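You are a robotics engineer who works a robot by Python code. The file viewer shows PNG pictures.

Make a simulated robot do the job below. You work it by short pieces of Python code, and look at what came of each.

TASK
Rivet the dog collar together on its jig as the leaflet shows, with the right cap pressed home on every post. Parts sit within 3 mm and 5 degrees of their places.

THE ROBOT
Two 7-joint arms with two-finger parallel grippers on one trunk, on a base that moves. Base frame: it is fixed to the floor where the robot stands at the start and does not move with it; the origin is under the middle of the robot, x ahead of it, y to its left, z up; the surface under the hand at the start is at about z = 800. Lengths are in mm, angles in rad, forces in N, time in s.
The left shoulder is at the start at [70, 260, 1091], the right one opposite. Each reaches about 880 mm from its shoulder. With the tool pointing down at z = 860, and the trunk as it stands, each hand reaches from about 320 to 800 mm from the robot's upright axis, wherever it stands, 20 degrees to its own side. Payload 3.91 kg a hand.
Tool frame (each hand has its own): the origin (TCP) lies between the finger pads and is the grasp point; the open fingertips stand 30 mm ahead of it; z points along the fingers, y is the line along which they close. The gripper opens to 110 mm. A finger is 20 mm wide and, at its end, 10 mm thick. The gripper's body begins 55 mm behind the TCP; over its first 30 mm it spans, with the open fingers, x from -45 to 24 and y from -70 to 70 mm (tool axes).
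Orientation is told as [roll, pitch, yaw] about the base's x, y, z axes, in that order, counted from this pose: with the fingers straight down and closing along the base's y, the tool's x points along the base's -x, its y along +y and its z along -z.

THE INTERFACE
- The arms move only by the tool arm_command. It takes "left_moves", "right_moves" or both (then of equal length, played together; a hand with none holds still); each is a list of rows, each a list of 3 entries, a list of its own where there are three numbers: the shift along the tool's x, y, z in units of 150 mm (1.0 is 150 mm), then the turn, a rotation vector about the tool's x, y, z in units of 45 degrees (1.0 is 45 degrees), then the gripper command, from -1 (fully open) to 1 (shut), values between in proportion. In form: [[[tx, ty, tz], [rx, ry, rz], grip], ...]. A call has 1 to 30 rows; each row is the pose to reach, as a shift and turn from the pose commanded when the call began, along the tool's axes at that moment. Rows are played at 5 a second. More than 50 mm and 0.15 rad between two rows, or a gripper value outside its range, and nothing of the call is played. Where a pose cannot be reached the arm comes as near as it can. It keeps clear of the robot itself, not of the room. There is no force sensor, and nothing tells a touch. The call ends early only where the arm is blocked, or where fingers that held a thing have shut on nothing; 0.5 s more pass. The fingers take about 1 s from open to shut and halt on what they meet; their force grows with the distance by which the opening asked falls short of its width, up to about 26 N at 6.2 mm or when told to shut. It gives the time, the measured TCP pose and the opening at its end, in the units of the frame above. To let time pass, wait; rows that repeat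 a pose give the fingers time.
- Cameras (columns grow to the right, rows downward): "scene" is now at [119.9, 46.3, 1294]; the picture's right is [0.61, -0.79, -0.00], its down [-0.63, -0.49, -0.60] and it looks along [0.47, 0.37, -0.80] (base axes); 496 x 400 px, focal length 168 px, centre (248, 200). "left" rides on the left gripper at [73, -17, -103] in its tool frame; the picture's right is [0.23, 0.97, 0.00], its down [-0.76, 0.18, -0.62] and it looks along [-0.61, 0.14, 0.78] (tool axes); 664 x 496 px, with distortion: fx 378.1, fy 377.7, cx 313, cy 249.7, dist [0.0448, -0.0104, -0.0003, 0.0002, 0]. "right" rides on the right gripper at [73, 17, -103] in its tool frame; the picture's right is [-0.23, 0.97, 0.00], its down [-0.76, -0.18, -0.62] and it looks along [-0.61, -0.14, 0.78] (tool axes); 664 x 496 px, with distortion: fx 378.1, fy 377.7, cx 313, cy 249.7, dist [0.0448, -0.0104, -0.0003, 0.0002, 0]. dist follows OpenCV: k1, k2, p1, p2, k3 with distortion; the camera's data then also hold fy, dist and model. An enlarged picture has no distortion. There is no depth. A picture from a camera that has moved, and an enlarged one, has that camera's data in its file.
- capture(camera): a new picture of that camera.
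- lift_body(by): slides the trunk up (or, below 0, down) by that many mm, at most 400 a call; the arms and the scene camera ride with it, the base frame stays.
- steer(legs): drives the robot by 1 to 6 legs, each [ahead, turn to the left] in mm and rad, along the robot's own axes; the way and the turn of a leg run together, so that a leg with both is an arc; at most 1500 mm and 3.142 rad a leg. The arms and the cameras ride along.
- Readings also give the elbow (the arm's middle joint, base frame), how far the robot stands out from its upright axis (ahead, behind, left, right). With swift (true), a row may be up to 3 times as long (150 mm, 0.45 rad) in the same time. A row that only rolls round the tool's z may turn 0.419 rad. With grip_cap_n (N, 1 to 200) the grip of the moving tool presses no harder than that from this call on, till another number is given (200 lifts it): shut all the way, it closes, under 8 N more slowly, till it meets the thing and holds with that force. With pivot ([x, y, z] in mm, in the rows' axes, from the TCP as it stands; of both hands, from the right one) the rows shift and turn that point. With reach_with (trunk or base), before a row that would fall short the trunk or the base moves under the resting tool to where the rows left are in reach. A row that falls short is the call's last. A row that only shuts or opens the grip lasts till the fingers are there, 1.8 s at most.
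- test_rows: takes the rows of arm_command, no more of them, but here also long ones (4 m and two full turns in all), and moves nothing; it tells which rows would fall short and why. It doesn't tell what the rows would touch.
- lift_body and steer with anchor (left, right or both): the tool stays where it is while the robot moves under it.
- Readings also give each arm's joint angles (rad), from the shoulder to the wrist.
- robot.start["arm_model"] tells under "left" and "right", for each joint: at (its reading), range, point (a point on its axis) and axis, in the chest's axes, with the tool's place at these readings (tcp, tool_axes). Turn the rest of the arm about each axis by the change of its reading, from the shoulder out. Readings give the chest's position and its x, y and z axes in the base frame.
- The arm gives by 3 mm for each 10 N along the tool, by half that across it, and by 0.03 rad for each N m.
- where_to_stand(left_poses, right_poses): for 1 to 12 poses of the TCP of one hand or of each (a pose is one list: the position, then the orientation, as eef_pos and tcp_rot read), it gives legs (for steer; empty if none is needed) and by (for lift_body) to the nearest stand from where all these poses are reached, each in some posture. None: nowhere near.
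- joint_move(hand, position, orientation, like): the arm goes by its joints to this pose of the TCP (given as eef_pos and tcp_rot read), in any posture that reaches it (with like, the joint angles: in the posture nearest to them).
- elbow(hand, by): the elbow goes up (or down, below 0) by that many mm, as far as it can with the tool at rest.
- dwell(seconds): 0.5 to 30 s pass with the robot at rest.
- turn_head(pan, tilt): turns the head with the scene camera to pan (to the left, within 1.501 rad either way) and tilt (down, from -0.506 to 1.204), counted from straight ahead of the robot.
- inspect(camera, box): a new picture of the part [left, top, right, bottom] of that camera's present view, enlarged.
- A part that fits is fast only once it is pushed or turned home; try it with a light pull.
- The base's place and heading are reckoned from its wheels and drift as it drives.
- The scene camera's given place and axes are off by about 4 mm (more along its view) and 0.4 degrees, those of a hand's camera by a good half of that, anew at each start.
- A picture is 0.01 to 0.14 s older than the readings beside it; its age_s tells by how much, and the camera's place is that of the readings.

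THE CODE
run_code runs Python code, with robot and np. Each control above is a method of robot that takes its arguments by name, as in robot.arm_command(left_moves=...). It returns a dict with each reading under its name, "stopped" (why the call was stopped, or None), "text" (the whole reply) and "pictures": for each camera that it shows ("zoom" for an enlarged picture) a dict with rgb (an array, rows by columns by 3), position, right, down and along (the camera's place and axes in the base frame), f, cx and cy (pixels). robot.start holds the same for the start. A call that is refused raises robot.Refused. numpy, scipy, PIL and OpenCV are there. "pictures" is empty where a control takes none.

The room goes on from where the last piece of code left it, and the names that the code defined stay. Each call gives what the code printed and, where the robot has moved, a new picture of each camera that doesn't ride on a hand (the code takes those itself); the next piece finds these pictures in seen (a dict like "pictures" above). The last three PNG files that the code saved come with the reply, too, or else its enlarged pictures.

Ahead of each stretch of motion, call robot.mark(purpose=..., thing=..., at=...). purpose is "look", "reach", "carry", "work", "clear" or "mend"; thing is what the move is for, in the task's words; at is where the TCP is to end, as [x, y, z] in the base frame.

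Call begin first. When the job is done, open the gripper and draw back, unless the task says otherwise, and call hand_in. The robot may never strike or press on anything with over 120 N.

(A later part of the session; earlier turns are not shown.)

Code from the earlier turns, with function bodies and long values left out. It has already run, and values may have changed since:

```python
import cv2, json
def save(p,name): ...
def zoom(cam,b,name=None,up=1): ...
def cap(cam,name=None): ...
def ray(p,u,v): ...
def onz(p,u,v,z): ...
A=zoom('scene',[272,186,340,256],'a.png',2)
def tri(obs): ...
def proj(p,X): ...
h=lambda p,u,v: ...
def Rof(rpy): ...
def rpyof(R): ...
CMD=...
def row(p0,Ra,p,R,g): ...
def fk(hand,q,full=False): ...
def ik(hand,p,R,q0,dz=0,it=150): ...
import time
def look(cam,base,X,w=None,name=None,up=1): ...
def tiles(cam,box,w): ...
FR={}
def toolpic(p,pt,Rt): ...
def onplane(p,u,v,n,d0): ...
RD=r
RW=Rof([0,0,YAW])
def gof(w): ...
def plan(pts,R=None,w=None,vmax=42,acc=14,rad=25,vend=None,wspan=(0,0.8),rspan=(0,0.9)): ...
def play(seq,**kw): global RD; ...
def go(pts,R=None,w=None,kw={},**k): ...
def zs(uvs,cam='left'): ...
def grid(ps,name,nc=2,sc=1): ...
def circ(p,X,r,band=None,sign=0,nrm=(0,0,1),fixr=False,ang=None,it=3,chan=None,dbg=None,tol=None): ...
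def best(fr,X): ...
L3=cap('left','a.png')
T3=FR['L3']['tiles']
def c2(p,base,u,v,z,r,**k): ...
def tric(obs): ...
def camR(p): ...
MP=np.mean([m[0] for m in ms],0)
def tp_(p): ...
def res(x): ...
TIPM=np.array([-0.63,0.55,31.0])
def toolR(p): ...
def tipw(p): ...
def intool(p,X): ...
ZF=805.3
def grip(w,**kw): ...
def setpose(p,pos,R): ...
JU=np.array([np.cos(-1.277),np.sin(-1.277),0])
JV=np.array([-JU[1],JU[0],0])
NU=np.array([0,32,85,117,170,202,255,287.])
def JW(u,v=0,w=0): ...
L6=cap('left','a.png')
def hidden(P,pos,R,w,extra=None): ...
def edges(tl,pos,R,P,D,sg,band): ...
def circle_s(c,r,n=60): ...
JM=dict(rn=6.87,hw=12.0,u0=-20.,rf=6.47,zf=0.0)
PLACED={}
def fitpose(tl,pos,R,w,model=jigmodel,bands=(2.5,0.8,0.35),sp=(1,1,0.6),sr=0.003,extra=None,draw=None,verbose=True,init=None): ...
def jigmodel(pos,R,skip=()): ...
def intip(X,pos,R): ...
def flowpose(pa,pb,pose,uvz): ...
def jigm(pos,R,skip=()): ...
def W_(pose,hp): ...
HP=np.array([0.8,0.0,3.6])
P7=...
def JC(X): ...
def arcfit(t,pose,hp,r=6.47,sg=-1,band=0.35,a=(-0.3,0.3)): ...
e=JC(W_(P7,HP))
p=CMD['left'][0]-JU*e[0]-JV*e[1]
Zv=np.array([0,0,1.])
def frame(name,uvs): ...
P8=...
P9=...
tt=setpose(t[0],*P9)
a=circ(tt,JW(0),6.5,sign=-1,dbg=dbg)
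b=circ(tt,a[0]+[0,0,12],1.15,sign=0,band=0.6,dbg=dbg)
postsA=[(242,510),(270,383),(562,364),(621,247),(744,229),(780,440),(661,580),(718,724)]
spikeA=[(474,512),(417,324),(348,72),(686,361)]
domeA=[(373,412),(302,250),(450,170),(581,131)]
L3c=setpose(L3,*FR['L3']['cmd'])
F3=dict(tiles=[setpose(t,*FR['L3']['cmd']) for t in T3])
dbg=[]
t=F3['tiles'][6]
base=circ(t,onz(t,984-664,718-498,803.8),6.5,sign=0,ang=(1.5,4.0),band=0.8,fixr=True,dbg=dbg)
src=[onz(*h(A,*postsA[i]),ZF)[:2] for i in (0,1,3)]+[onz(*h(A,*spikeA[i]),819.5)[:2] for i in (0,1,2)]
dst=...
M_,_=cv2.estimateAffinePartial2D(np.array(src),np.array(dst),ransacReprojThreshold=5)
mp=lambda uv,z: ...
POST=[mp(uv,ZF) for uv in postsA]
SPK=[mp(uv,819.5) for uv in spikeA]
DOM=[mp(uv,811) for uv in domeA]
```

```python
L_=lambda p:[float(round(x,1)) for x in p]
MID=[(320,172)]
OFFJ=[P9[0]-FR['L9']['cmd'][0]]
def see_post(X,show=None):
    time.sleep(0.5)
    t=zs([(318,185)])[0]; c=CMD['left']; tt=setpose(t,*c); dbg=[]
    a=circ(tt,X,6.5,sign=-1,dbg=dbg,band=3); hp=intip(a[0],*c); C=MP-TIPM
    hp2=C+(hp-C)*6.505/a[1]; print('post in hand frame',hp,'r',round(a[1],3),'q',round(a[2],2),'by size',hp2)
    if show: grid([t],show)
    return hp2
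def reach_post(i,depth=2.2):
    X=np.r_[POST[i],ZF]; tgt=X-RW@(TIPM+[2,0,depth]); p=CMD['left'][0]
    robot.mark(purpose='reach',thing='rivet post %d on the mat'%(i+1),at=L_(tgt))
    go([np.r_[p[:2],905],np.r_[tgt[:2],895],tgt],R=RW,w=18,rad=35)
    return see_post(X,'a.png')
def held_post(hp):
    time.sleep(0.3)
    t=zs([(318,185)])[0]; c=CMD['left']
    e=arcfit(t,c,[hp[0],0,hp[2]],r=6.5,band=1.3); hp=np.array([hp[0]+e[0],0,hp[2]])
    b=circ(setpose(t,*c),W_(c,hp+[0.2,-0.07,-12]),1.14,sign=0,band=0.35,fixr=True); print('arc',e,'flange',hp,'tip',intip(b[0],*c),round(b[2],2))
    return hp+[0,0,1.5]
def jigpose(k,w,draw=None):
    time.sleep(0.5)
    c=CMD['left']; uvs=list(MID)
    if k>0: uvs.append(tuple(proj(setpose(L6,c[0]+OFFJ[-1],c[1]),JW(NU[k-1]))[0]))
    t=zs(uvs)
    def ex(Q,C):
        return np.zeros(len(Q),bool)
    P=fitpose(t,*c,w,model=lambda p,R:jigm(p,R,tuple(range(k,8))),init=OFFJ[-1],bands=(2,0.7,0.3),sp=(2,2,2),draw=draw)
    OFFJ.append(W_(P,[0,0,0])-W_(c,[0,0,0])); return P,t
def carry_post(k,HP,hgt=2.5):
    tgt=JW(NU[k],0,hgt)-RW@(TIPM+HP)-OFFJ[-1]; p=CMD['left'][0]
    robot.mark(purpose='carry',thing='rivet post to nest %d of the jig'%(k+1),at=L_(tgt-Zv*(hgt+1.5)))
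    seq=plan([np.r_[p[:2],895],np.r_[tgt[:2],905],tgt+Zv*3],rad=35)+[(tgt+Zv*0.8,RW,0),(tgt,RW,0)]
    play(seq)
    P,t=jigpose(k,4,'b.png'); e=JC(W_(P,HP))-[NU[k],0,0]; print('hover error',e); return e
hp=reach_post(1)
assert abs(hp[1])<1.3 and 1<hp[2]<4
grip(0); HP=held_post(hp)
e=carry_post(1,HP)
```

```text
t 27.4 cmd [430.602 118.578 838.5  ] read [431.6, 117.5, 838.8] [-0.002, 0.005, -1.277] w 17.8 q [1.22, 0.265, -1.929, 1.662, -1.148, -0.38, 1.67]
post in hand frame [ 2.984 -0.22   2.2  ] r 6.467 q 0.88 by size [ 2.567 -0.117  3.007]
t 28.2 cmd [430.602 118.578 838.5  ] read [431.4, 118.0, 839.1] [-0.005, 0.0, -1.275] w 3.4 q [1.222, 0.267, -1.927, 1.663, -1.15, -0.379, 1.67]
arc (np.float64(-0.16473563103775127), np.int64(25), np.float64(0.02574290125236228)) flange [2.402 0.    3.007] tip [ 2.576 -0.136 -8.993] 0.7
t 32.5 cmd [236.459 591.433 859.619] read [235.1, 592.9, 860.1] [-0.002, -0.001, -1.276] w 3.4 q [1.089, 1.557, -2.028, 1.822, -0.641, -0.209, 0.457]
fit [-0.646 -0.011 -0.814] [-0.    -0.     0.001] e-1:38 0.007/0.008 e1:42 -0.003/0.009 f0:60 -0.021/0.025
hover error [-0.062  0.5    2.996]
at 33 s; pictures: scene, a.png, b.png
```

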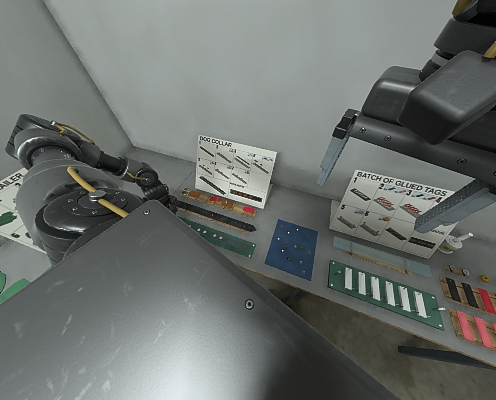

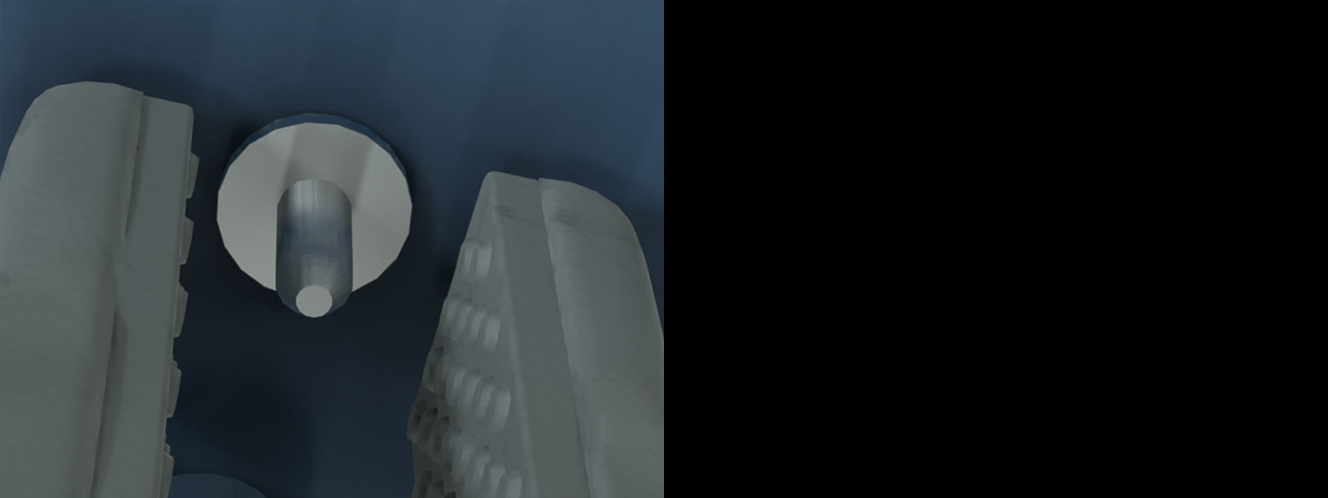

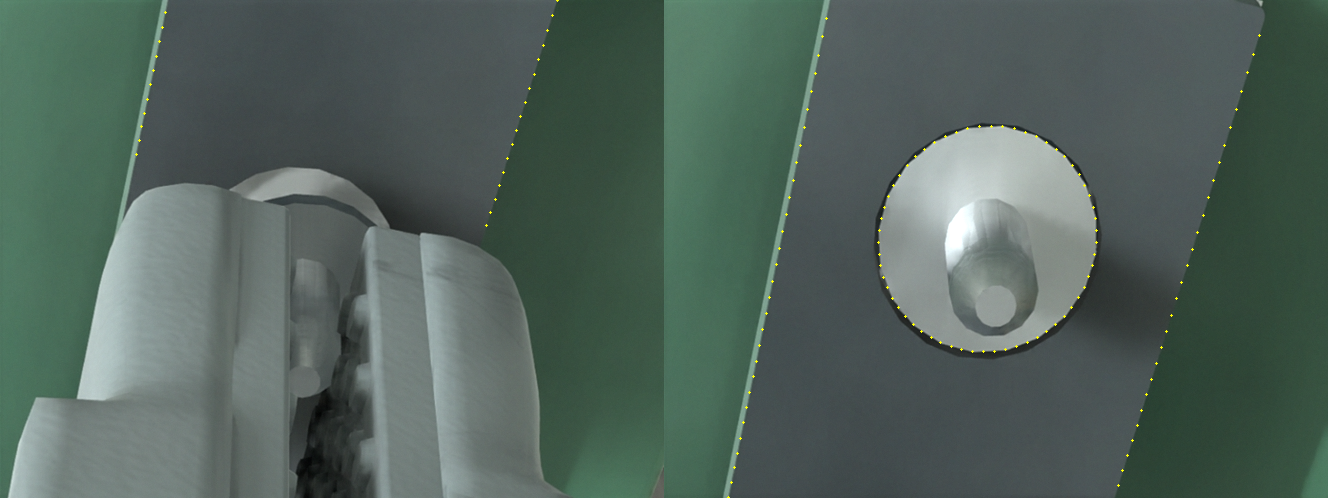

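```python
JM.update(rf=6.485); PLACED[0]=JW(-0.15,-0.02,0)
def see_post(X,show=None):
    time.sleep(0.5)
    t=zs([(318,185)])[0]; c=CMD['left']; tt=setpose(t,*c)
    a=circ(tt,X,6.5,sign=-1,band=3); hp=intip(a[0],*c); C=MP-TIPM
    hp2=C+(hp-C)*6.485/a[1]; print('post in hand frame',hp,'r',round(a[1],3),'q',round(a[2],2),'by size',hp2)
    SHOW.append(t)
    return hp2
SHOW=[]
HP=np.array([2.62,-0.04,4.08])
def rim_u(t,P,k):
    th=np.linspace(-0.35,0.35,25); D=-np.outer(np.cos(th),JU)+np.outer(np.sin(th),JV); Q=JW(NU[k])+JM['rn']*D
    rays,ok=edges(t[:1],*P,Q,D,np.full(25,-1),0.5); C=P[0]+P[1]@MP; d=rays[ok]@P[1].T
    E=C+d*((Q[ok,2]-C[2])/d[:,2])[:,None]; e=((E-Q[ok])*D[ok]).sum(1); return -np.median(e),ok.sum()
def hover_err(k,HP):
    P,t=jigpose(k,4); du,n=rim_u(t,P,k); e=JC(W_(P,HP))-[NU[k],0,0]
    if n>15: e[0]-=du
    print('hover error',e,'rim',du,n); SHOW.append(t[0]); return e
def seat_post(k,HP,e,bias=-0.15):
    p=CMD['left'][0]-JU*(e[0]-bias)-JV*e[1]; dz=e[2]+1.5
    play([(p-Zv*dz*f,RW,0) for f in (0.15,0.35,0.55,0.75,1)])
    P,t=jigpose(k,4); e=JC(W_(P,HP))-[NU[k],0,0]; print('seated',e); SHOW.append(t[0]); return e
def release_post(k):
    robot.mark(purpose='clear',thing='rivet post in nest %d'%(k+1),at=L_(CMD['left'][0]))
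    grip(18); P,t=jigpose(k,18); tt=setpose(t[0],*P)
    a=circ(tt,JW(NU[k]),6.5,sign=-1); b=circ(tt,a[0]+[0,0,11.7],1.15,sign=0,band=0.5); print('placed',JC(a[0])-[NU[k],0,0],a[1:],JC(b[0])-[NU[k],0,0],b[1:])
    PLACED[k]=a[0]; SHOW.append(t[0]); return np.linalg.norm((a[0]-JW(NU[k]))[:2]),np.linalg.norm((a[0]-b[0])[:2])
e=hover_err(1,HP); e=seat_post(1,HP,e)
grid(SHOW,'a.png')
assert np.hypot(*e[:2])<0.7 and e[2]<-0.9
print(release_post(1)); grid(SHOW,'a.png')
```

```text
fit [-0.669  0.047 -0.792] [-0.  0.  0.] e-1:38 -0.006/0.007 e1:42 0.005/0.006 f0:60 -0.009/0.023
hover error [-0.227  0.456  3.447] rim -0.11640773083201338 25
t 33.8 cmd [236.045 591.227 854.672] read [235.9, 590.7, 855.6] [-0.002, -0.001, -1.276] w 3.4 q [1.079, 1.546, -2.033, 1.815, -0.625, -0.211, 0.457]
fit [-0.804 -0.368 -0.409] [-0.     0.     0.001] e-1:36 -0.003/0.003 e1:40 -0.001/0.009 f0:60 -0.004/0.018
seated [ 0.093 -0.251 -1.118]
t 34.8 cmd [236.045 591.227 854.672] read [235.8, 592.1, 854.3] [-0.003, -0.001, -1.276] w 17.6 q [1.079, 1.543, -2.033, 1.813, -0.627, -0.211, 0.459]
fit [-0.246 -0.989 -0.721] [-0.  0.  0.] e-1:36 -0.000/0.002 e1:41 -0.002/0.013 f0:60 -0.003/0.019
placed [ 0.276 -0.289  0.   ] (np.float64(6.489108404314695), np.float64(0.875)) [ 0.269 -0.353 11.7  ] (np.float64(1.1419648456481397), np.float64(0.7583333333333333))
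(np.float64(0.3993993121620751), np.float64(0.0647577902595992))
at 35 s; pictures: scene, a.png
```

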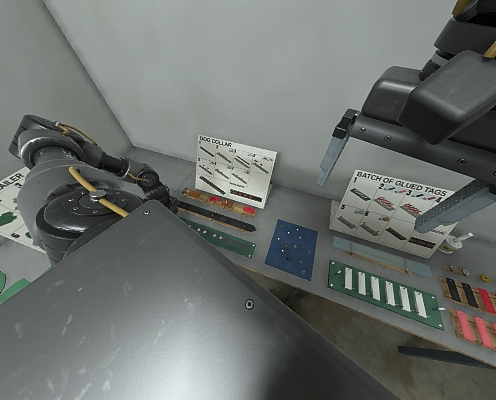

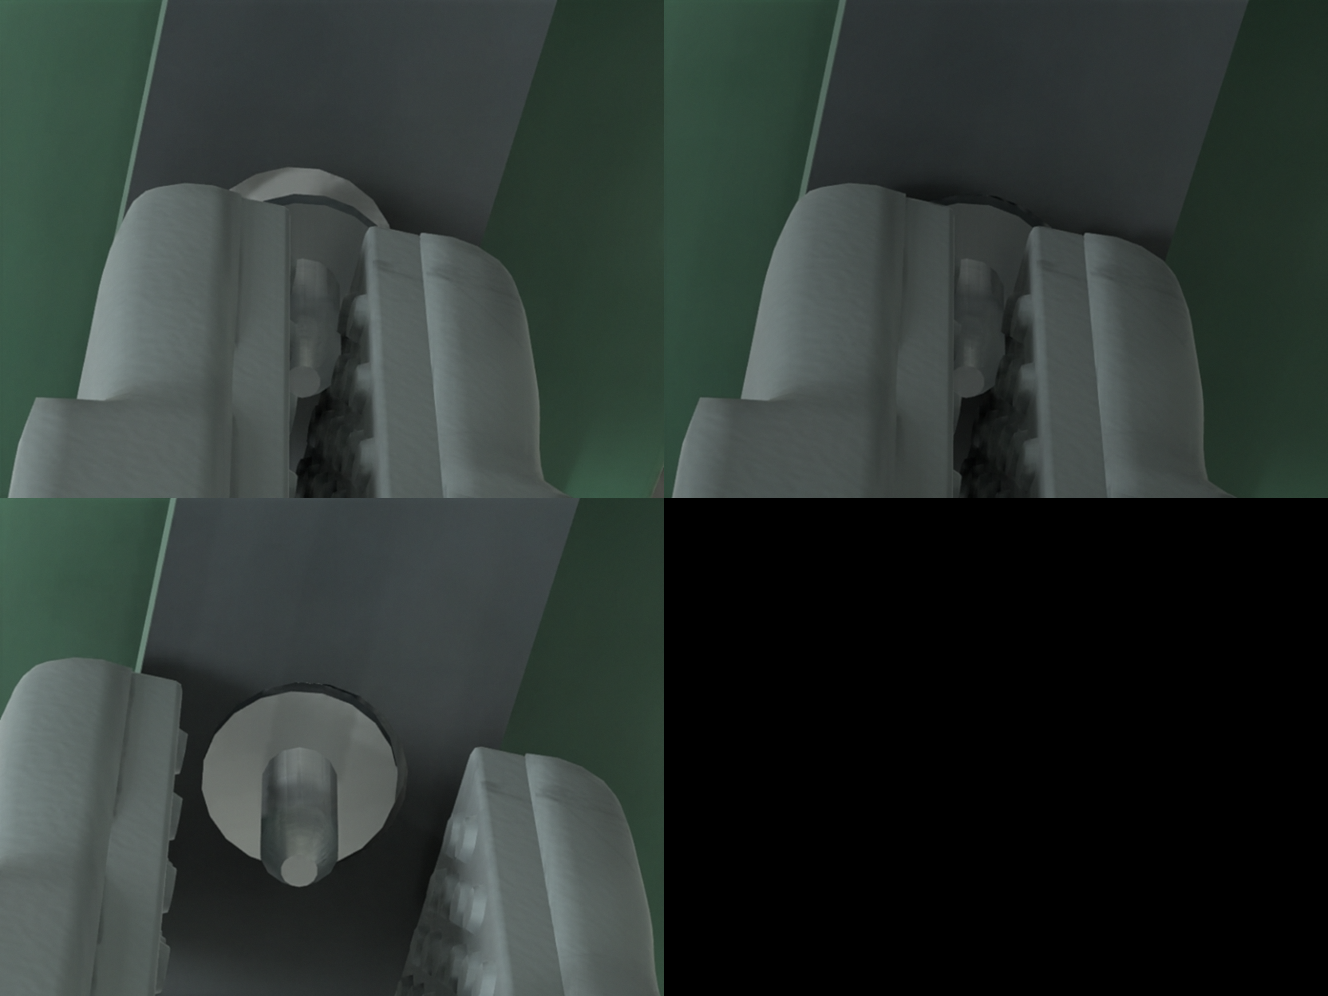

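```python
def carry_post(k,HP,hgt=2.0):
    off=np.mean(OFFJ[-4:],0)
    tgt=JW(NU[k],0,hgt)-RW@(TIPM+HP)-off; p=CMD['left'][0]
    robot.mark(purpose='carry',thing='rivet post to nest %d of the jig'%(k+1),at=L_(tgt-Zv*(hgt+1.5)))
    play(plan([np.r_[p[:2],895],np.r_[tgt[:2],905],tgt+Zv*3],rad=35)+[(tgt+Zv*0.8,RW,0),(tgt,RW,0)])
    OFFJ.append(off); return hover_err(k,HP)
def do_post(i,k):
    global hp,HP,e
    SHOW.clear()
    try:
        hp=reach_post(i)
        assert abs(hp[1])<5 and -0.5<hp[2]<7 and abs(hp[0]-2)<5
        if abs(hp[1])>1.2 or not 1.2<hp[2]<3.6 or abs(hp[0]-2)>2.5:
            d=RW@(hp-[2,0,2.3]); p=CMD['left'][0]; play([(p+d/2,RW,18),(p+d,RW,18)]); hp=see_post(W_(CMD['left'],[2,0,2.3]))
        grip(0); HP=held_post(hp)
        e=carry_post(k,HP); assert np.hypot(*e[:2])<2.5
        e=seat_post(k,HP,e)
        assert np.hypot(*e[:2])<0.75 and e[2]<-0.7
        a,b=release_post(k); assert a<0.55 and b<0.3
    finally: grid(SHOW,'post%d.png'%(k%3),2)
do_post(2,2); do_post(3,3)
```

```text
t 39.7 cmd [489.819  51.399 838.5  ] read [488.1, 50.6, 838.9] [-0.003, -0.001, -1.276] w 17.6 q [1.241, 0.059, -1.916, 1.311, -1.133, -0.234, 1.553]
post in hand frame [3.153 1.365 2.2  ] r 6.5 q 0.88 by size [3.315 1.322 1.886]
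t 40.4 cmd [490.705  53.04  838.914] read [491.1, 53.5, 838.9] [-0.002, -0.001, -1.276] w 17.6 q [1.241, 0.065, -1.916, 1.312, -1.133, -0.232, 1.548]
post in hand frame [ 1.519 -0.658  2.3  ] r 6.487 q 0.88 by size [ 1.54  -0.662  2.261]
t 41.2 cmd [490.705  53.04  838.914] read [491.2, 53.5, 839.1] [-0.003, -0.001, -1.276] w 3.8 q [1.243, 0.065, -1.916, 1.311, -1.133, -0.23, 1.548]
arc (np.float64(-0.09978448701478333), np.int64(25), np.float64(0.12738936210695884)) flange [1.44  0.    2.261] tip [ 1.62  -0.199 -9.739] 0.67
t 45.7 cmd [251.013 541.738 857.745] read [251.1, 542.2, 858.4] [0.002, 0.003, -1.276] w 3.8 q [1.093, 1.485, -2.021, 1.929, -0.677, -0.328, 0.592]
fit [-0.02   1.002 -1.028] [ 0. -0. -0.] e-1:35 0.005/0.005 e1:40 -0.003/0.003 f1:60 -0.007/0.022
hover error [-0.863  0.933  1.657] rim -0.2479598360521221 24
t 47.5 cmd [250.327 540.786 854.588] read [250.7, 541.8, 854.1] [0.002, 0.003, -1.276] w 3.8 q [1.084, 1.48, -2.025, 1.923, -0.665, -0.33, 0.59]
fit [-0.395  1.155 -0.923] [ 0. -0. -0.] e-1:35 0.010/0.010 e1:40 0.003/0.010 f1:60 -0.012/0.028
seated [-0.654 -0.313 -1.396]
t 48.2 cmd [250.327 540.786 854.588] read [250.8, 540.6, 853.3] [0.0, 0.003, -1.276] w 18.0 q [1.084, 1.477, -2.023, 1.923, -0.667, -0.33, 0.593]
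fit [ 0.094  0.534 -1.245] [ 0. -0.  0.] e-1:33 0.011/0.011 e1:39 0.004/0.009 f1:60 -0.011/0.028
placed [-0.121 -0.32   0.   ] (np.float64(6.4961770668500405), np.float64(0.875)) [-0.145 -0.355 11.7  ] (np.float64(1.1424621817246852), np.float64(0.825))
t 53.3 cmd [541.153  54.781 838.5  ] read [541.9, 54.4, 839.8] [-0.001, 0.004, -1.276] w 18.0 q [1.253, 0.009, -1.913, 1.065, -1.121, -0.126, 1.377]
post in hand frame [ 3.835 -0.385  2.2  ] r 6.458 q 0.88 by size [ 3.547 -0.314  2.764]
t 54.1 cmd [541.153  54.781 838.5  ] read [542.3, 54.5, 839.9] [-0.001, 0.004, -1.276] w 3.9 q [1.253, 0.009, -1.911, 1.063, -1.121, -0.124, 1.375]
arc (np.float64(-0.4021952835683845), np.int64(25), np.float64(0.026651452594212935)) flange [3.145 0.    2.764] tip [ 3.338 -0.208 -9.236] 0.9
t 59.3 cmd [260.409 508.557 858.534] read [260.1, 509.9, 860.2] [0.001, 0.005, -1.276] w 3.9 q [1.129, 1.431, -2.042, 1.997, -0.719, -0.394, 0.696]
fit [-0.576  1.472  0.055] [ 0.  0. -0.] e-1:39 0.008/0.008 e1:44 0.007/0.008 f2:60 -0.009/0.024
hover error [-0.624 -0.077  3.026] rim -0.3212576519916642 25
t 60.5 cmd [260.62  508.125 854.008] read [261.0, 509.2, 854.2] [0.001, 0.007, -1.276] w 3.9 q [1.119, 1.419, -2.044, 1.986, -0.707, -0.398, 0.698]
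fit [-0.264  0.965  0.161] [-0. -0.  0.] e-1:36 -0.001/0.001 e1:41 -0.003/0.003 f2:60 -0.010/0.018
seated [ 0.104  0.15  -1.395]
t 61.1 cmd [260.62  508.125 854.008] read [261.5, 508.8, 853.8] [0.002, -0.001, -1.274] w 17.6 q [1.115, 1.422, -2.044, 1.984, -0.698, -0.393, 0.689]
fit [ 0.331  0.435 -0.383] [-0. -0.  0.] e-1:36 0.011/0.011 e1:41 -0.002/0.002 f2:60 -0.017/0.021
placed [0.071 0.142 0.   ] (np.float64(6.480805760367523), np.float64(0.875)) [ 0.104  0.126 11.7  ] (np.float64(1.143000059715042), np.float64(0.75))
at 61 s; pictures: scene, post2.png, post0.png
```

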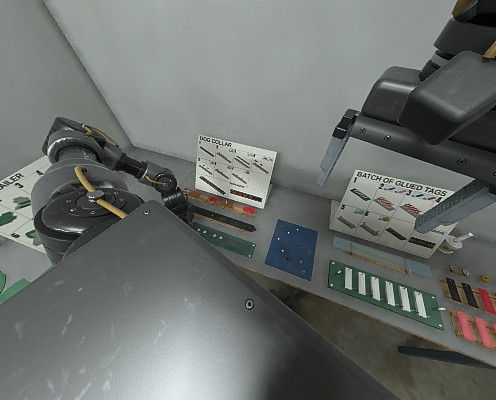

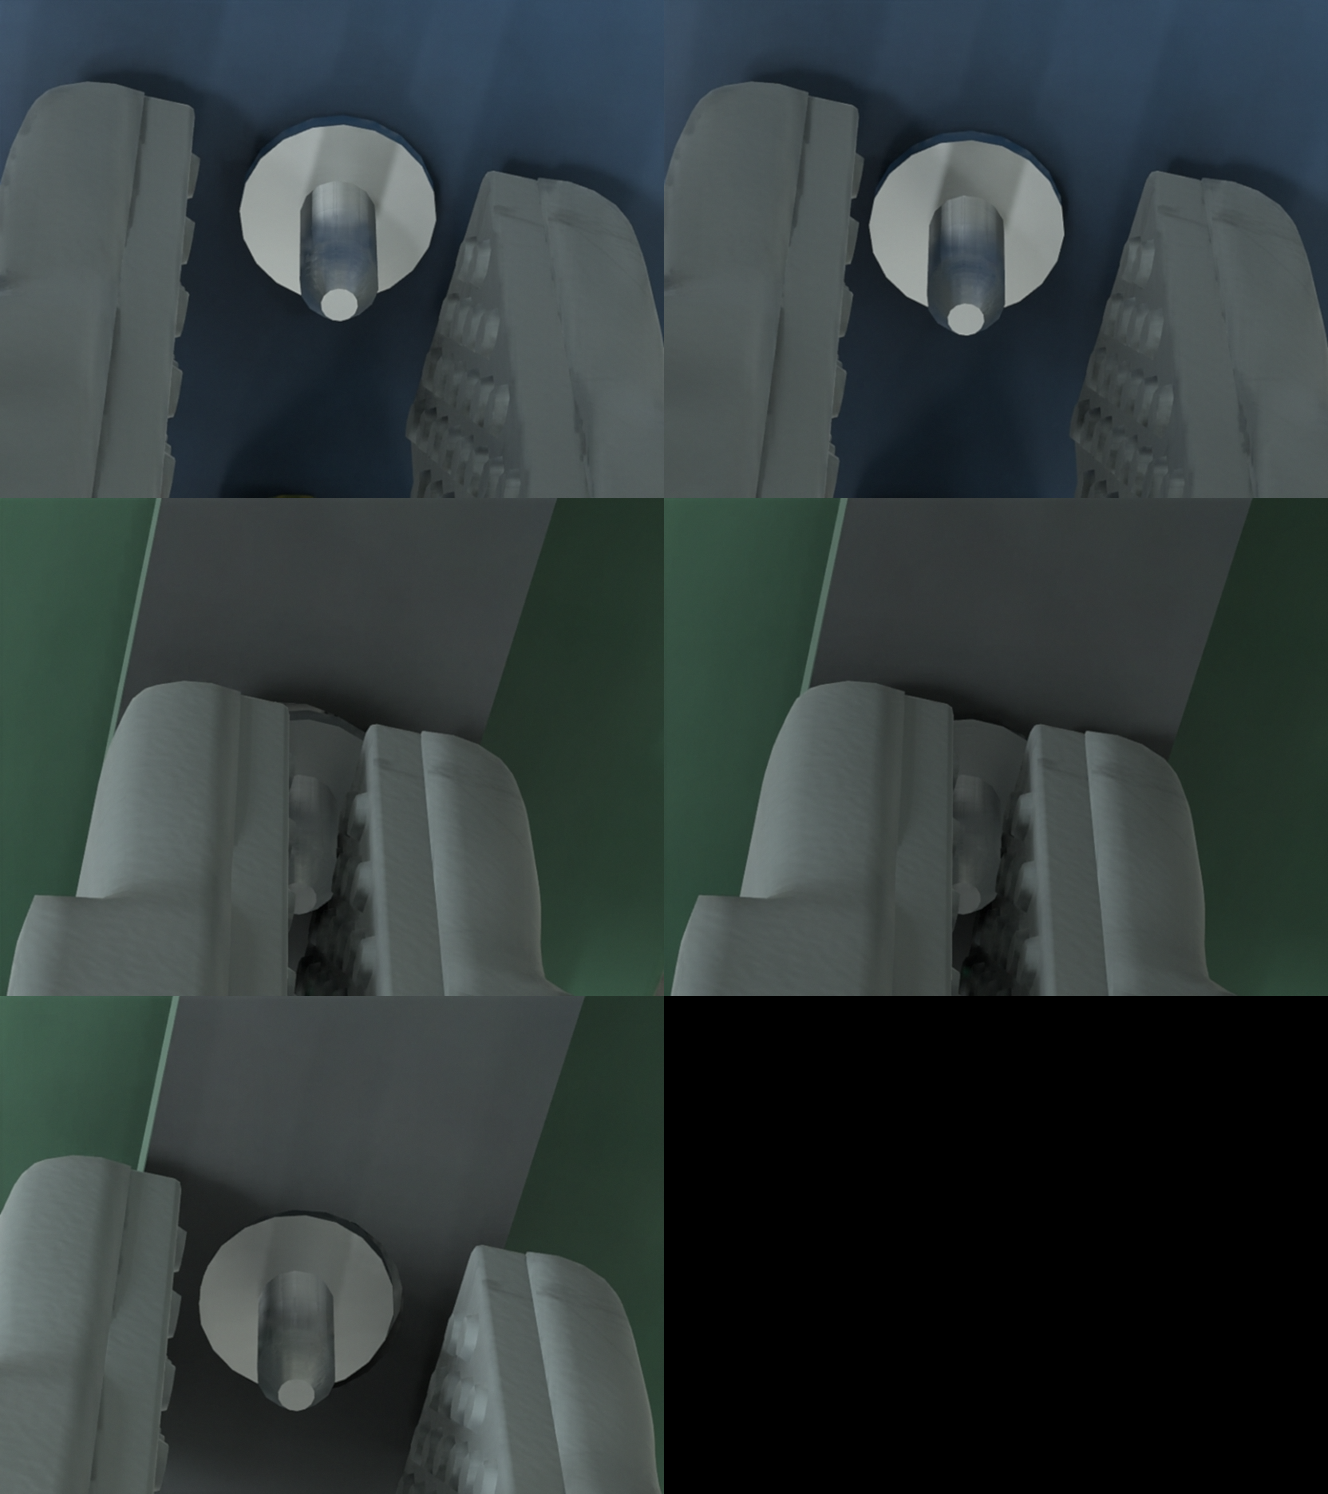

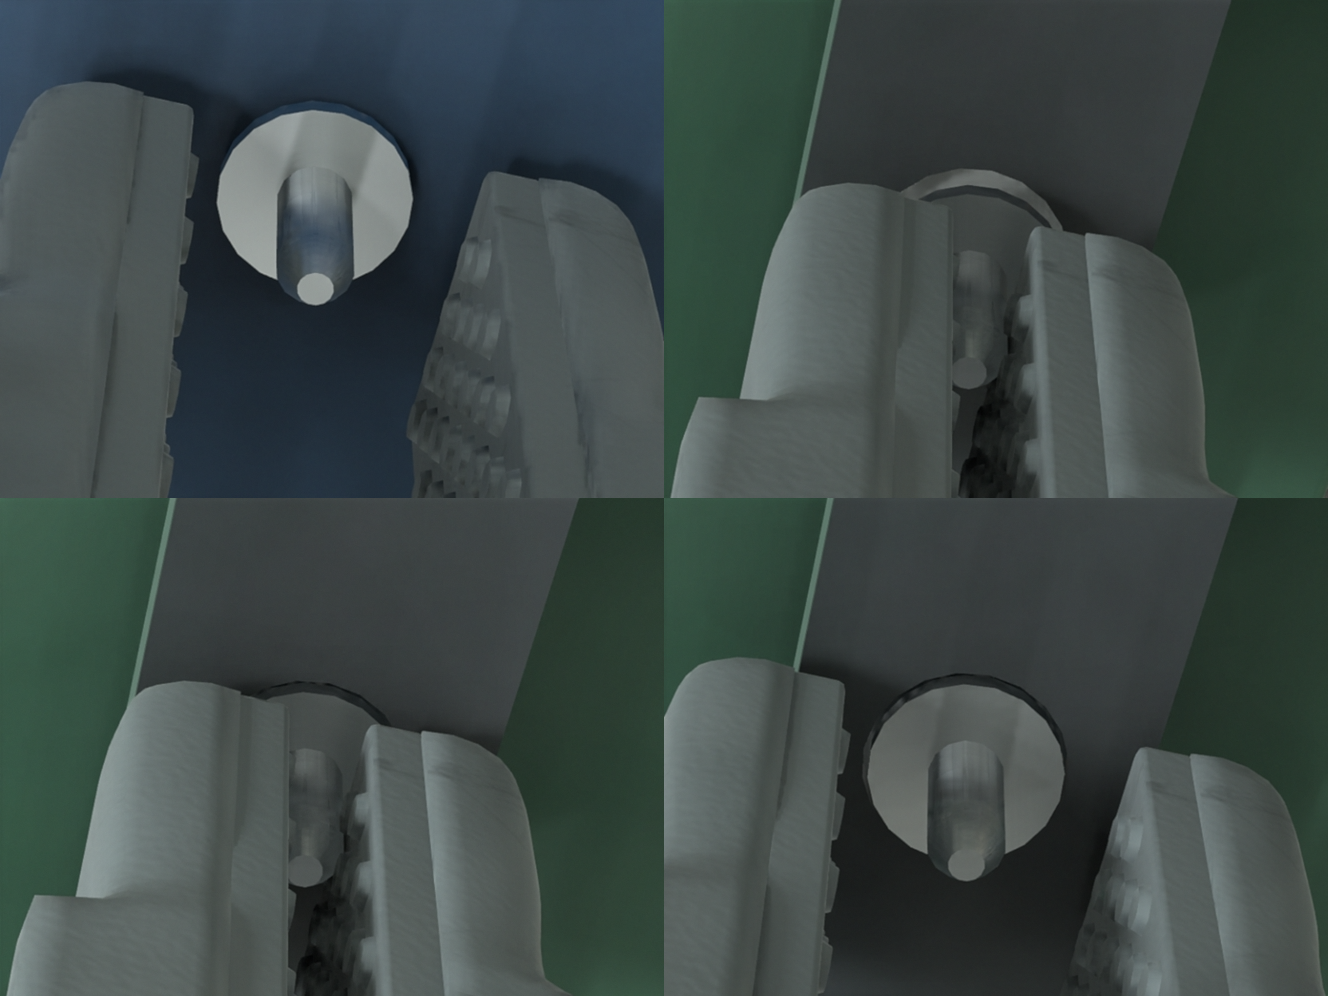

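```python
JM.update(hw=12.03,rf=6.495,rn=6.825)
for k in PLACED: PLACED[k]=PLACED[k]+JU*0.0027*NU[k]
def see_post(X,show=None):
    time.sleep(0.5)
    t=zs([(318,185)])[0]; c=CMD['left']; tt=setpose(t,*c)
    a=circ(tt,X,6.5,sign=-1,band=3); hp=intip(a[0],*c); C=MP-TIPM
    hp2=C+(hp-C)*6.495/a[1]; print('post in hand frame',hp,'r',round(a[1],3),'q',round(a[2],2),'by size',hp2)
    return hp2
def do_post(i,k):
    global hp,HP,e
    hp=reach_post(i)
    MV.append(dict(base=cap('left'),cmd=CMD['left']))
    assert abs(hp[1])<5 and -0.5<hp[2]<7 and abs(hp[0]-2)<5
    if abs(hp[1])>1.6 or not 1.2<hp[2]<3.8 or abs(hp[0]-2)>3:
        d=RW@(hp-[2,0,2.3])*0.85; p=CMD['left'][0]; play([(p+d/2,RW,18),(p+d,RW,18)]); hp=see_post(W_(CMD['left'],[2,0,2.3]))
    grip(0); HP=held_post(hp)+[0,-0.08,0]
    e=carry_post(k,HP); assert np.hypot(*e[:2])<2.5
    e=seat_post(k,HP,e,bias=0)
    assert np.hypot(*e[:2])<0.75 and e[2]<-0.7
    a,b=release_post(k); assert a<0.55 and b<0.3
    MV.append(dict(base=cap('left'),cmd=CMD['left'],off=OFFJ[-1]))
MV=[]; SHOW.clear()
try: do_post(4,4); do_post(5,5)
finally: grid(SHOW,'a.png',3,0.66)
```

```text
t 66.0 cmd [571.306  26.454 838.5  ] read [571.1, 25.8, 836.8] [-0.004, -0.004, -1.277] w 17.6 q [1.244, -0.141, -1.958, 0.754, -1.1, 0.009, 1.255]
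post in hand frame [3.548 0.46  2.2  ] r 6.558 q 0.88 by size [4.222 0.286 0.884]
t 66.8 cmd [570.994  28.332 839.704] read [571.4, 28.5, 838.1] [-0.004, -0.004, -1.277] w 17.6 q [1.248, -0.131, -1.953, 0.773, -1.103, 0.002, 1.26]
post in hand frame [ 1.927 -0.535  2.3  ] r 6.465 q 0.88 by size [ 1.598 -0.457  2.927]
t 67.6 cmd [570.994  28.332 839.704] read [571.2, 28.5, 837.8] [-0.006, -0.004, -1.277] w 3.6 q [1.248, -0.129, -1.953, 0.773, -1.103, 0.002, 1.26]
arc (np.float64(0.40668707535617205), np.int64(25), np.float64(0.023338906634431018)) flange [2.005 0.    2.927] tip [ 2.107 -0.084 -9.073] 0.72
t 72.8 cmd [275.461 458.666 858.011] read [276.4, 458.8, 858.1] [-0.006, -0.004, -1.277] w 3.6 q [1.121, 1.318, -2.012, 2.068, -0.787, -0.48, 0.867]
fit [-0.196 -0.013 -0.305] [-0.001 -0.     0.   ] e-1:36 0.009/0.009 e1:40 0.003/0.011 f3:60 -0.006/0.021
hover error [ 1.02  -0.266  1.977] rim -0.17972324168909276 25
t 74.0 cmd [275.42  459.719 854.534] read [276.1, 460.7, 854.4] [-0.004, -0.003, -1.276] w 3.6 q [1.11, 1.316, -2.014, 2.056, -0.773, -0.478, 0.857]
fit [-0.344  0.183 -0.585] [-0. -0.  0.] e-1:35 0.005/0.005 e1:40 0.004/0.005 f3:60 -0.011/0.026
seated [-0.411 -0.085 -1.779]
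t 74.5 cmd [275.42  459.719 854.534] read [275.9, 461.2, 854.1] [-0.004, -0.003, -1.276] w 17.8 q [1.11, 1.316, -2.014, 2.054, -0.773, -0.476, 0.855]
fit [-0.641  0.653 -0.922] [-0.    -0.     0.001] e-1:34 0.003/0.003 e1:40 0.004/0.004 f3:60 -0.012/0.027
placed [-0.588 -0.057  0.   ] (np.float64(6.4954735903093255), np.float64(0.8583333333333333)) [-0.54 -0.13 11.7 ] (np.float64(1.143275042567494), np.float64(0.8333333333333334))
Traceback (most recent call last):
  File "code39", line 24, in <module>
    try: do_post(4,4); do_post(5,5)
         ~~~~~~~^^^^^
  File "code39", line 21, in do_post
    a,b=release_post(k); assert a<0.55 and b<0.3
                                ^^^^^^^^^^^^^^^^
AssertionError
at 75 s; pictures: scene, a.png
```

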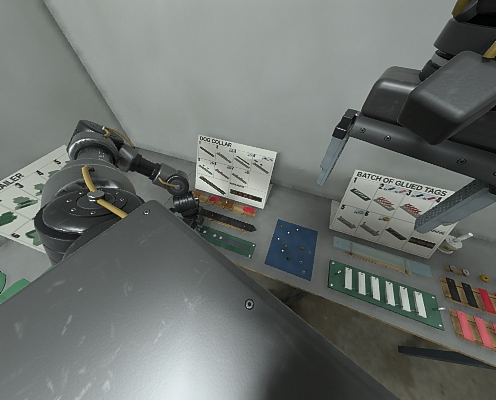

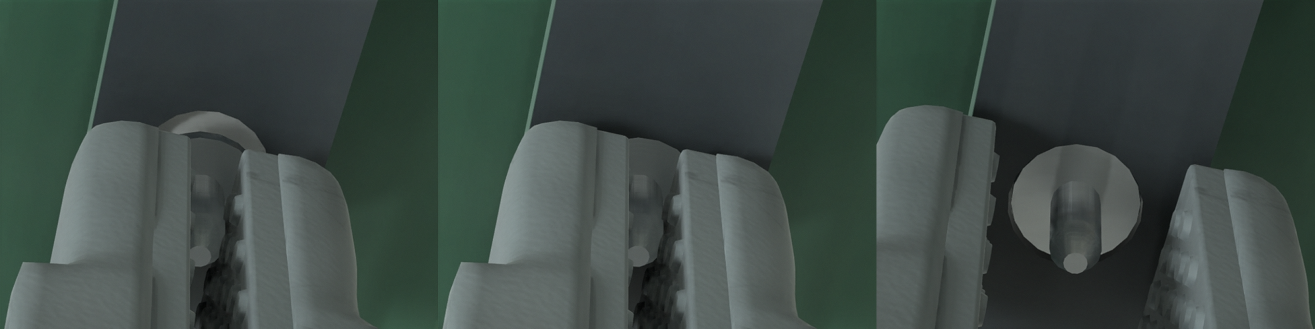

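```python
PLACED[4]=PLACED[4]+JU*0.18
MV.append(dict(base=cap('left'),cmd=CMD['left'],off=OFFJ[-1]))
DU=[0]
def hover_err(k,HP):
    P,t=jigpose(k,4); du,n=rim_u(t,P,k); e=JC(W_(P,HP))-[NU[k],0,0]; DU[0]=0
    if n>15 and abs(du)<0.4: e[0]-=du; DU[0]=du
    print('hover error',e,'rim',du,n); SHOW.append(t[0]); return e
def do_post(i,k):
    global hp,HP,e
    hp=reach_post(i)
    MV.append(dict(base=cap('left'),cmd=CMD['left']))
    assert abs(hp[1])<5 and -0.5<hp[2]<7 and abs(hp[0]-2)<5
    if abs(hp[1])>1.6 or not 1.0<hp[2]<3.8 or abs(hp[0]-2)>3:
        d=RW@(hp-[2,0,2.3])*0.8; p=CMD['left'][0]; play([(p+d/2,RW,18),(p+d,RW,18)]); hp=see_post(W_(CMD['left'],[2,0,2.3]))
    grip(0); HP=held_post(hp)+[0,-0.08,0]
    e=carry_post(k,HP); assert np.hypot(*e[:2])<2.5
    e=seat_post(k,HP,e*[0.85,0.85,1],bias=0)
    assert np.hypot(e[0]-DU[0],e[1])<0.75 and e[2]<-0.7
    a,b=release_post(k); PLACED[k]=PLACED[k]-JU*DU[0]; assert a<0.75 and b<0.3
    MV.append(dict(base=cap('left'),cmd=CMD['left'],off=OFFJ[-1]))
SHOW.clear()
try: do_post(5,5); do_post(6,6); do_post(7,7)
finally: grid(SHOW,'a.png',3,0.66)
```

```text
t 78.6 cmd [504.299 -10.771 838.5  ] read [505.5, -12.2, 838.6] [-0.001, 0.002, -1.278] w 17.8 q [1.234, -0.127, -1.93, 1.054, -1.134, -0.15, 1.504]
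post in hand frame [4.565 0.316 2.2  ] r 6.539 q 0.88 by size [5.026 0.196 1.288]
t 79.8 cmd [503.751  -8.409 839.31 ] read [504.5, -8.2, 838.9] [0.001, 0.0, -1.278] w 17.8 q [1.236, -0.117, -1.925, 1.077, -1.138, -0.157, 1.513]
post in hand frame [1.962 0.682 2.3  ] r 6.477 q 0.88 by size [1.759 0.733 2.687]
t 80.6 cmd [503.751  -8.409 839.31 ] read [503.0, -8.7, 839.2] [-0.001, 0.0, -1.278] w 3.8 q [1.237, -0.113, -1.925, 1.08, -1.14, -0.159, 1.515]
arc (np.float64(-0.6653547519042182), np.int64(25), np.float64(0.28964622360613346)) flange [1.094 0.    2.687] tip [ 1.23  -0.044 -9.313] 0.67
t 84.8 cmd [284.622 429.354 858.011] read [284.3, 430.2, 856.8] [-0.001, 0.0, -1.275] w 3.8 q [1.131, 1.239, -2.016, 2.101, -0.831, -0.531, 0.983]
fit [-0.721  0.279 -1.421] [-0.    -0.     0.001] e-1:36 0.004/0.005 e1:42 0.004/0.009 f4:60 0.005/0.028
hover error [ 0.053 -0.405  1.103] rim -0.025884382573390385 25
t 86.7 cmd [284.939 429.497 855.409] read [285.9, 429.8, 855.6] [-0.001, 0.002, -1.275] w 3.8 q [1.127, 1.234, -2.016, 2.094, -0.827, -0.529, 0.979]
fit [-0.162  0.215 -0.652] [-0.    -0.     0.001] e-1:35 -0.000/0.000 e1:40 0.001/0.001 f4:60 -0.000/0.017
seated [ 0.205  0.455 -0.731]
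t 87.5 cmd [284.939 429.497 855.409] read [285.5, 428.4, 854.5] [-0.002, 0.002, -1.275] w 18.1 q [1.127, 1.23, -2.016, 2.093, -0.829, -0.529, 0.983]
fit [ 0.246 -0.328 -1.119] [-0.    -0.     0.001] e-1:35 -0.000/0.000 e1:41 0.002/0.013 f4:60 0.001/0.017
placed [0.517 0.482 0.   ] (np.float64(6.508514599471621), np.float64(0.7916666666666666)) [ 0.518  0.443 11.7  ] (np.float64(1.145730188335505), np.float64(0.825))
t 91.4 cmd [440.879  -0.636 838.5  ] read [440.2, -1.2, 839.0] [-0.002, 0.002, -1.275] w 18.1 q [1.234, -0.058, -1.96, 1.379, -1.147, -0.269, 1.742]
post in hand frame [3.675 1.464 2.2  ] r 6.507 q 0.87 by size [3.804 1.429 1.948]
t 92.1 cmd [440.879  -0.636 838.5  ] read [440.0, -1.1, 838.5] [-0.002, 0.002, -1.275] w 3.6 q [1.234, -0.058, -1.96, 1.377, -1.147, -0.267, 1.74]
arc (np.float64(-0.853585996490887), np.int64(25), np.float64(0.029944079502467653)) flange [2.95  0.    1.948] tip [  2.96    0.066 -10.052] 0.92
t 96.0 cmd [300.409 377.122 857.677] read [300.2, 376.8, 856.8] [-0.002, 0.002, -1.275] w 3.6 q [1.197, 1.066, -2.082, 2.138, -0.894, -0.578, 1.208]
fit [-0.34   0.019 -0.825] [0. 0. 0.] e-1:36 -0.004/0.004 e1:40 0.003/0.007 f5:60 -0.007/0.031
hover error [ 0.084 -0.129  2.105] rim 0.009927011157034081 25
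t 97.1 cmd [300.494 377.223 854.072] read [299.6, 377.2, 854.2] [-0.004, 0.002, -1.275] w 3.6 q [1.189, 1.061, -2.08, 2.129, -0.885, -0.581, 1.203]
fit [-0.661 -0.645 -0.388] [0. 0. 0.] e-1:34 0.003/0.008 e1:39 0.002/0.004 f5:60 -0.014/0.028
seated [ 0.565 -0.518 -1.063]
Traceback (most recent call last):
  File "code40", line 23, in <module>
    try: do_post(5,5); do_post(6,6); do_post(7,7)
                       ~~~~~~~^^^^^
  File "code40", line 19, in do_post
    assert np.hypot(e[0]-DU[0],e[1])<0.75 and e[2]<-0.7
           ^^^^^^^^^^^^^^^^^^^^^^^^^^^^^^^^^^^^^^^^^^^^
AssertionError
at 97 s; pictures: scene, a.png
```

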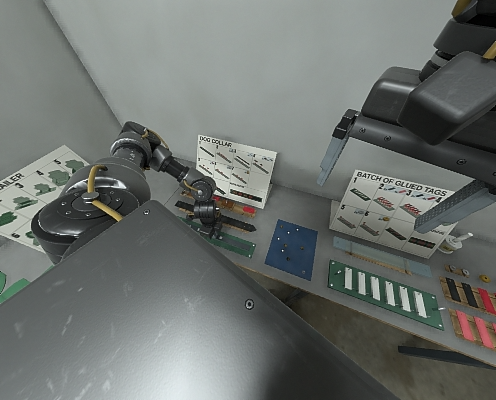

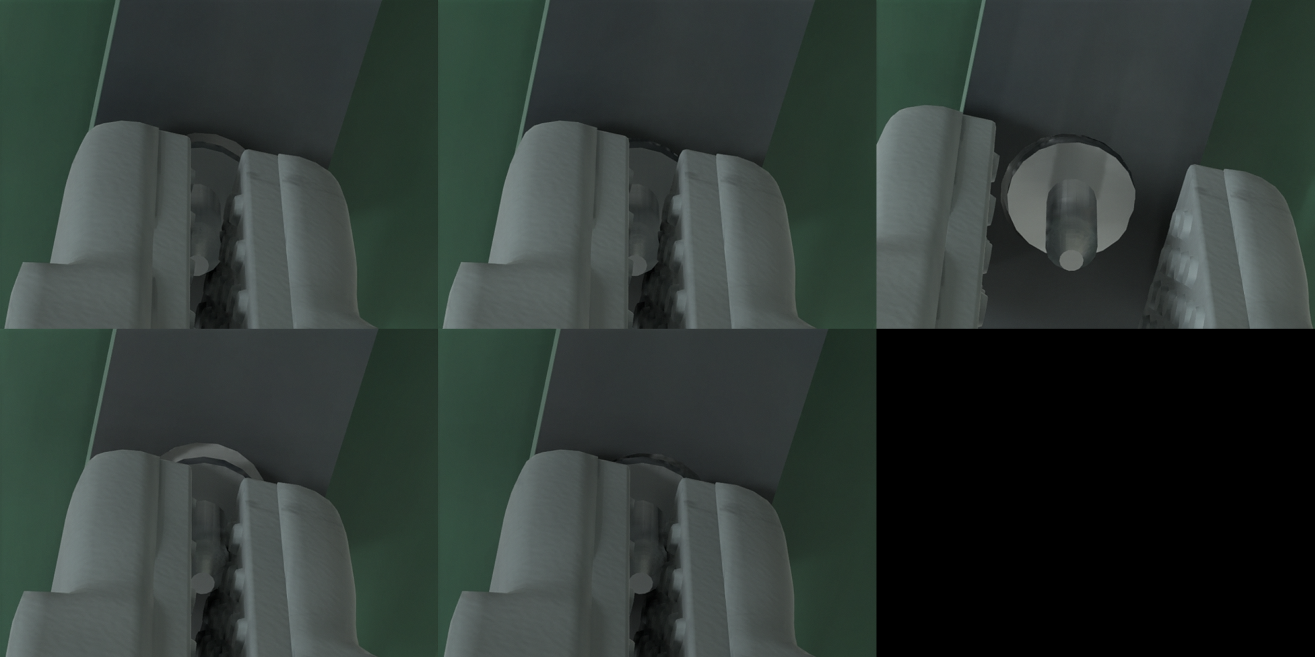

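```python
SHOW.clear()
try:
    robot.mark(purpose='carry',thing='rivet post to nest 7 of the jig',at=L_(CMD['left'][0]))
    p=CMD['left'][0]-JU*0.5+JV*0.45-Zv*0.3; play([(p,RW,0)])
    a,b=release_post(6); assert a<0.75 and b<0.3
    MV.append(dict(base=cap('left'),cmd=CMD['left'],off=OFFJ[-1]))
    m=[m for m in MV if 'off' not in m][-1]; b_=setpose(m['base'],*m['cmd'])
    X=circ(b_,np.r_[POST[7],ZF],6.5,sign=-1,band=3); print(X,POST[7])
    POST[7]=X[0][:2] if X[2]>0.6 and abs(X[1]-6.5)<0.3 else POST[7]+(-JU*1.5+JV*1.0)[:2]
    do_post(7,7)
finally: grid(SHOW,'a.png',3,0.66)
```

```text
t 97.7 cmd [300.78  377.832 853.772] read [301.9, 377.7, 852.7] [-0.003, 0.002, -1.275] w 3.6 q [1.185, 1.063, -2.08, 2.124, -0.88, -0.579, 1.194]
t 98.6 cmd [300.78  377.832 853.772] read [301.6, 378.0, 853.0] [-0.004, 0.002, -1.275] w 18.6 q [1.187, 1.065, -2.08, 2.124, -0.88, -0.578, 1.194]
fit [-0.615 -0.157 -1.112] [0. 0. 0.] e-1:33 0.000/0.001 e1:38 -0.001/0.002 f5:60 -0.012/0.026
placed [-0.45  0.32  0.  ] (np.float64(6.504901941540875), np.float64(0.8583333333333333)) [-0.433  0.25  11.7  ] (np.float64(1.1438832133952739), np.float64(0.7583333333333333))
(array([412.071, -25.448, 805.3  ]), np.float64(6.583034431757515), np.float64(0.8666666666666667)) [410.706 -27.922]
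t 102.5 cmd [411.939 -26.919 838.5  ] read [411.0, -25.5, 836.9] [-0.003, 0.002, -1.276] w 18.6 q [1.237, -0.129, -2.012, 1.41, -1.127, -0.269, 1.848]
post in hand frame [ 0.236 -0.103  2.2  ] r 6.549 q 0.87 by size [ 0.845 -0.248  1.066]
t 103.2 cmd [411.939 -26.919 838.5  ] read [410.9, -25.3, 837.2] [-0.003, 0.001, -1.276] w 3.3 q [1.239, -0.129, -2.012, 1.412, -1.129, -0.269, 1.848]
arc (np.float64(-0.006307787887132658), np.int64(25), np.float64(0.24208447442375827)) flange [0.838 0.    1.066] tip [  0.923  -0.101 -10.934] 0.58
t 107.0 cmd [309.287 348.822 856.68 ] read [309.8, 348.1, 856.2] [0.0, 0.003, -1.277] w 3.3 q [1.23, 0.963, -2.117, 2.145, -0.918, -0.595, 1.328]
fit [ 0.566 -0.015 -0.293] [ 0. -0. -0.] e-1:35 0.003/0.003 e1:41 0.000/0.005 f6:60 0.002/0.016
hover error [0.202 1.029 2.521] rim -0.041845202201395634 25
t 108.2 cmd [308.4   348.733 852.659] read [309.3, 348.3, 853.8] [0.0, 0.003, -1.277] w 3.3 q [1.22, 0.962, -2.117, 2.138, -0.908, -0.6, 1.319]
fit [ 0.012 -0.189  0.36 ] [ 0.    -0.    -0.001] e-1:34 -0.001/0.001 e1:39 -0.004/0.004 f6:60 -0.001/0.021
seated [-0.006 -0.426 -0.847]
t 109.0 cmd [308.4   348.733 852.659] read [309.6, 347.8, 853.3] [-0.001, 0.003, -1.277] w 17.8 q [1.218, 0.96, -2.115, 2.136, -0.908, -0.599, 1.319]
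fit [ 0.204 -0.546 -0.07 ] [ 0. -0. -0.] e-1:34 -0.004/0.006 e1:39 -0.004/0.005 f6:60 -0.000/0.022
placed [ 0.369 -0.393  0.   ] (np.float64(6.511796021060388), np.float64(0.875)) [ 0.362 -0.418 11.7  ] (np.float64(1.1430969477353472), np.float64(0.8416666666666667))
at 109 s; pictures: scene, a.png
```

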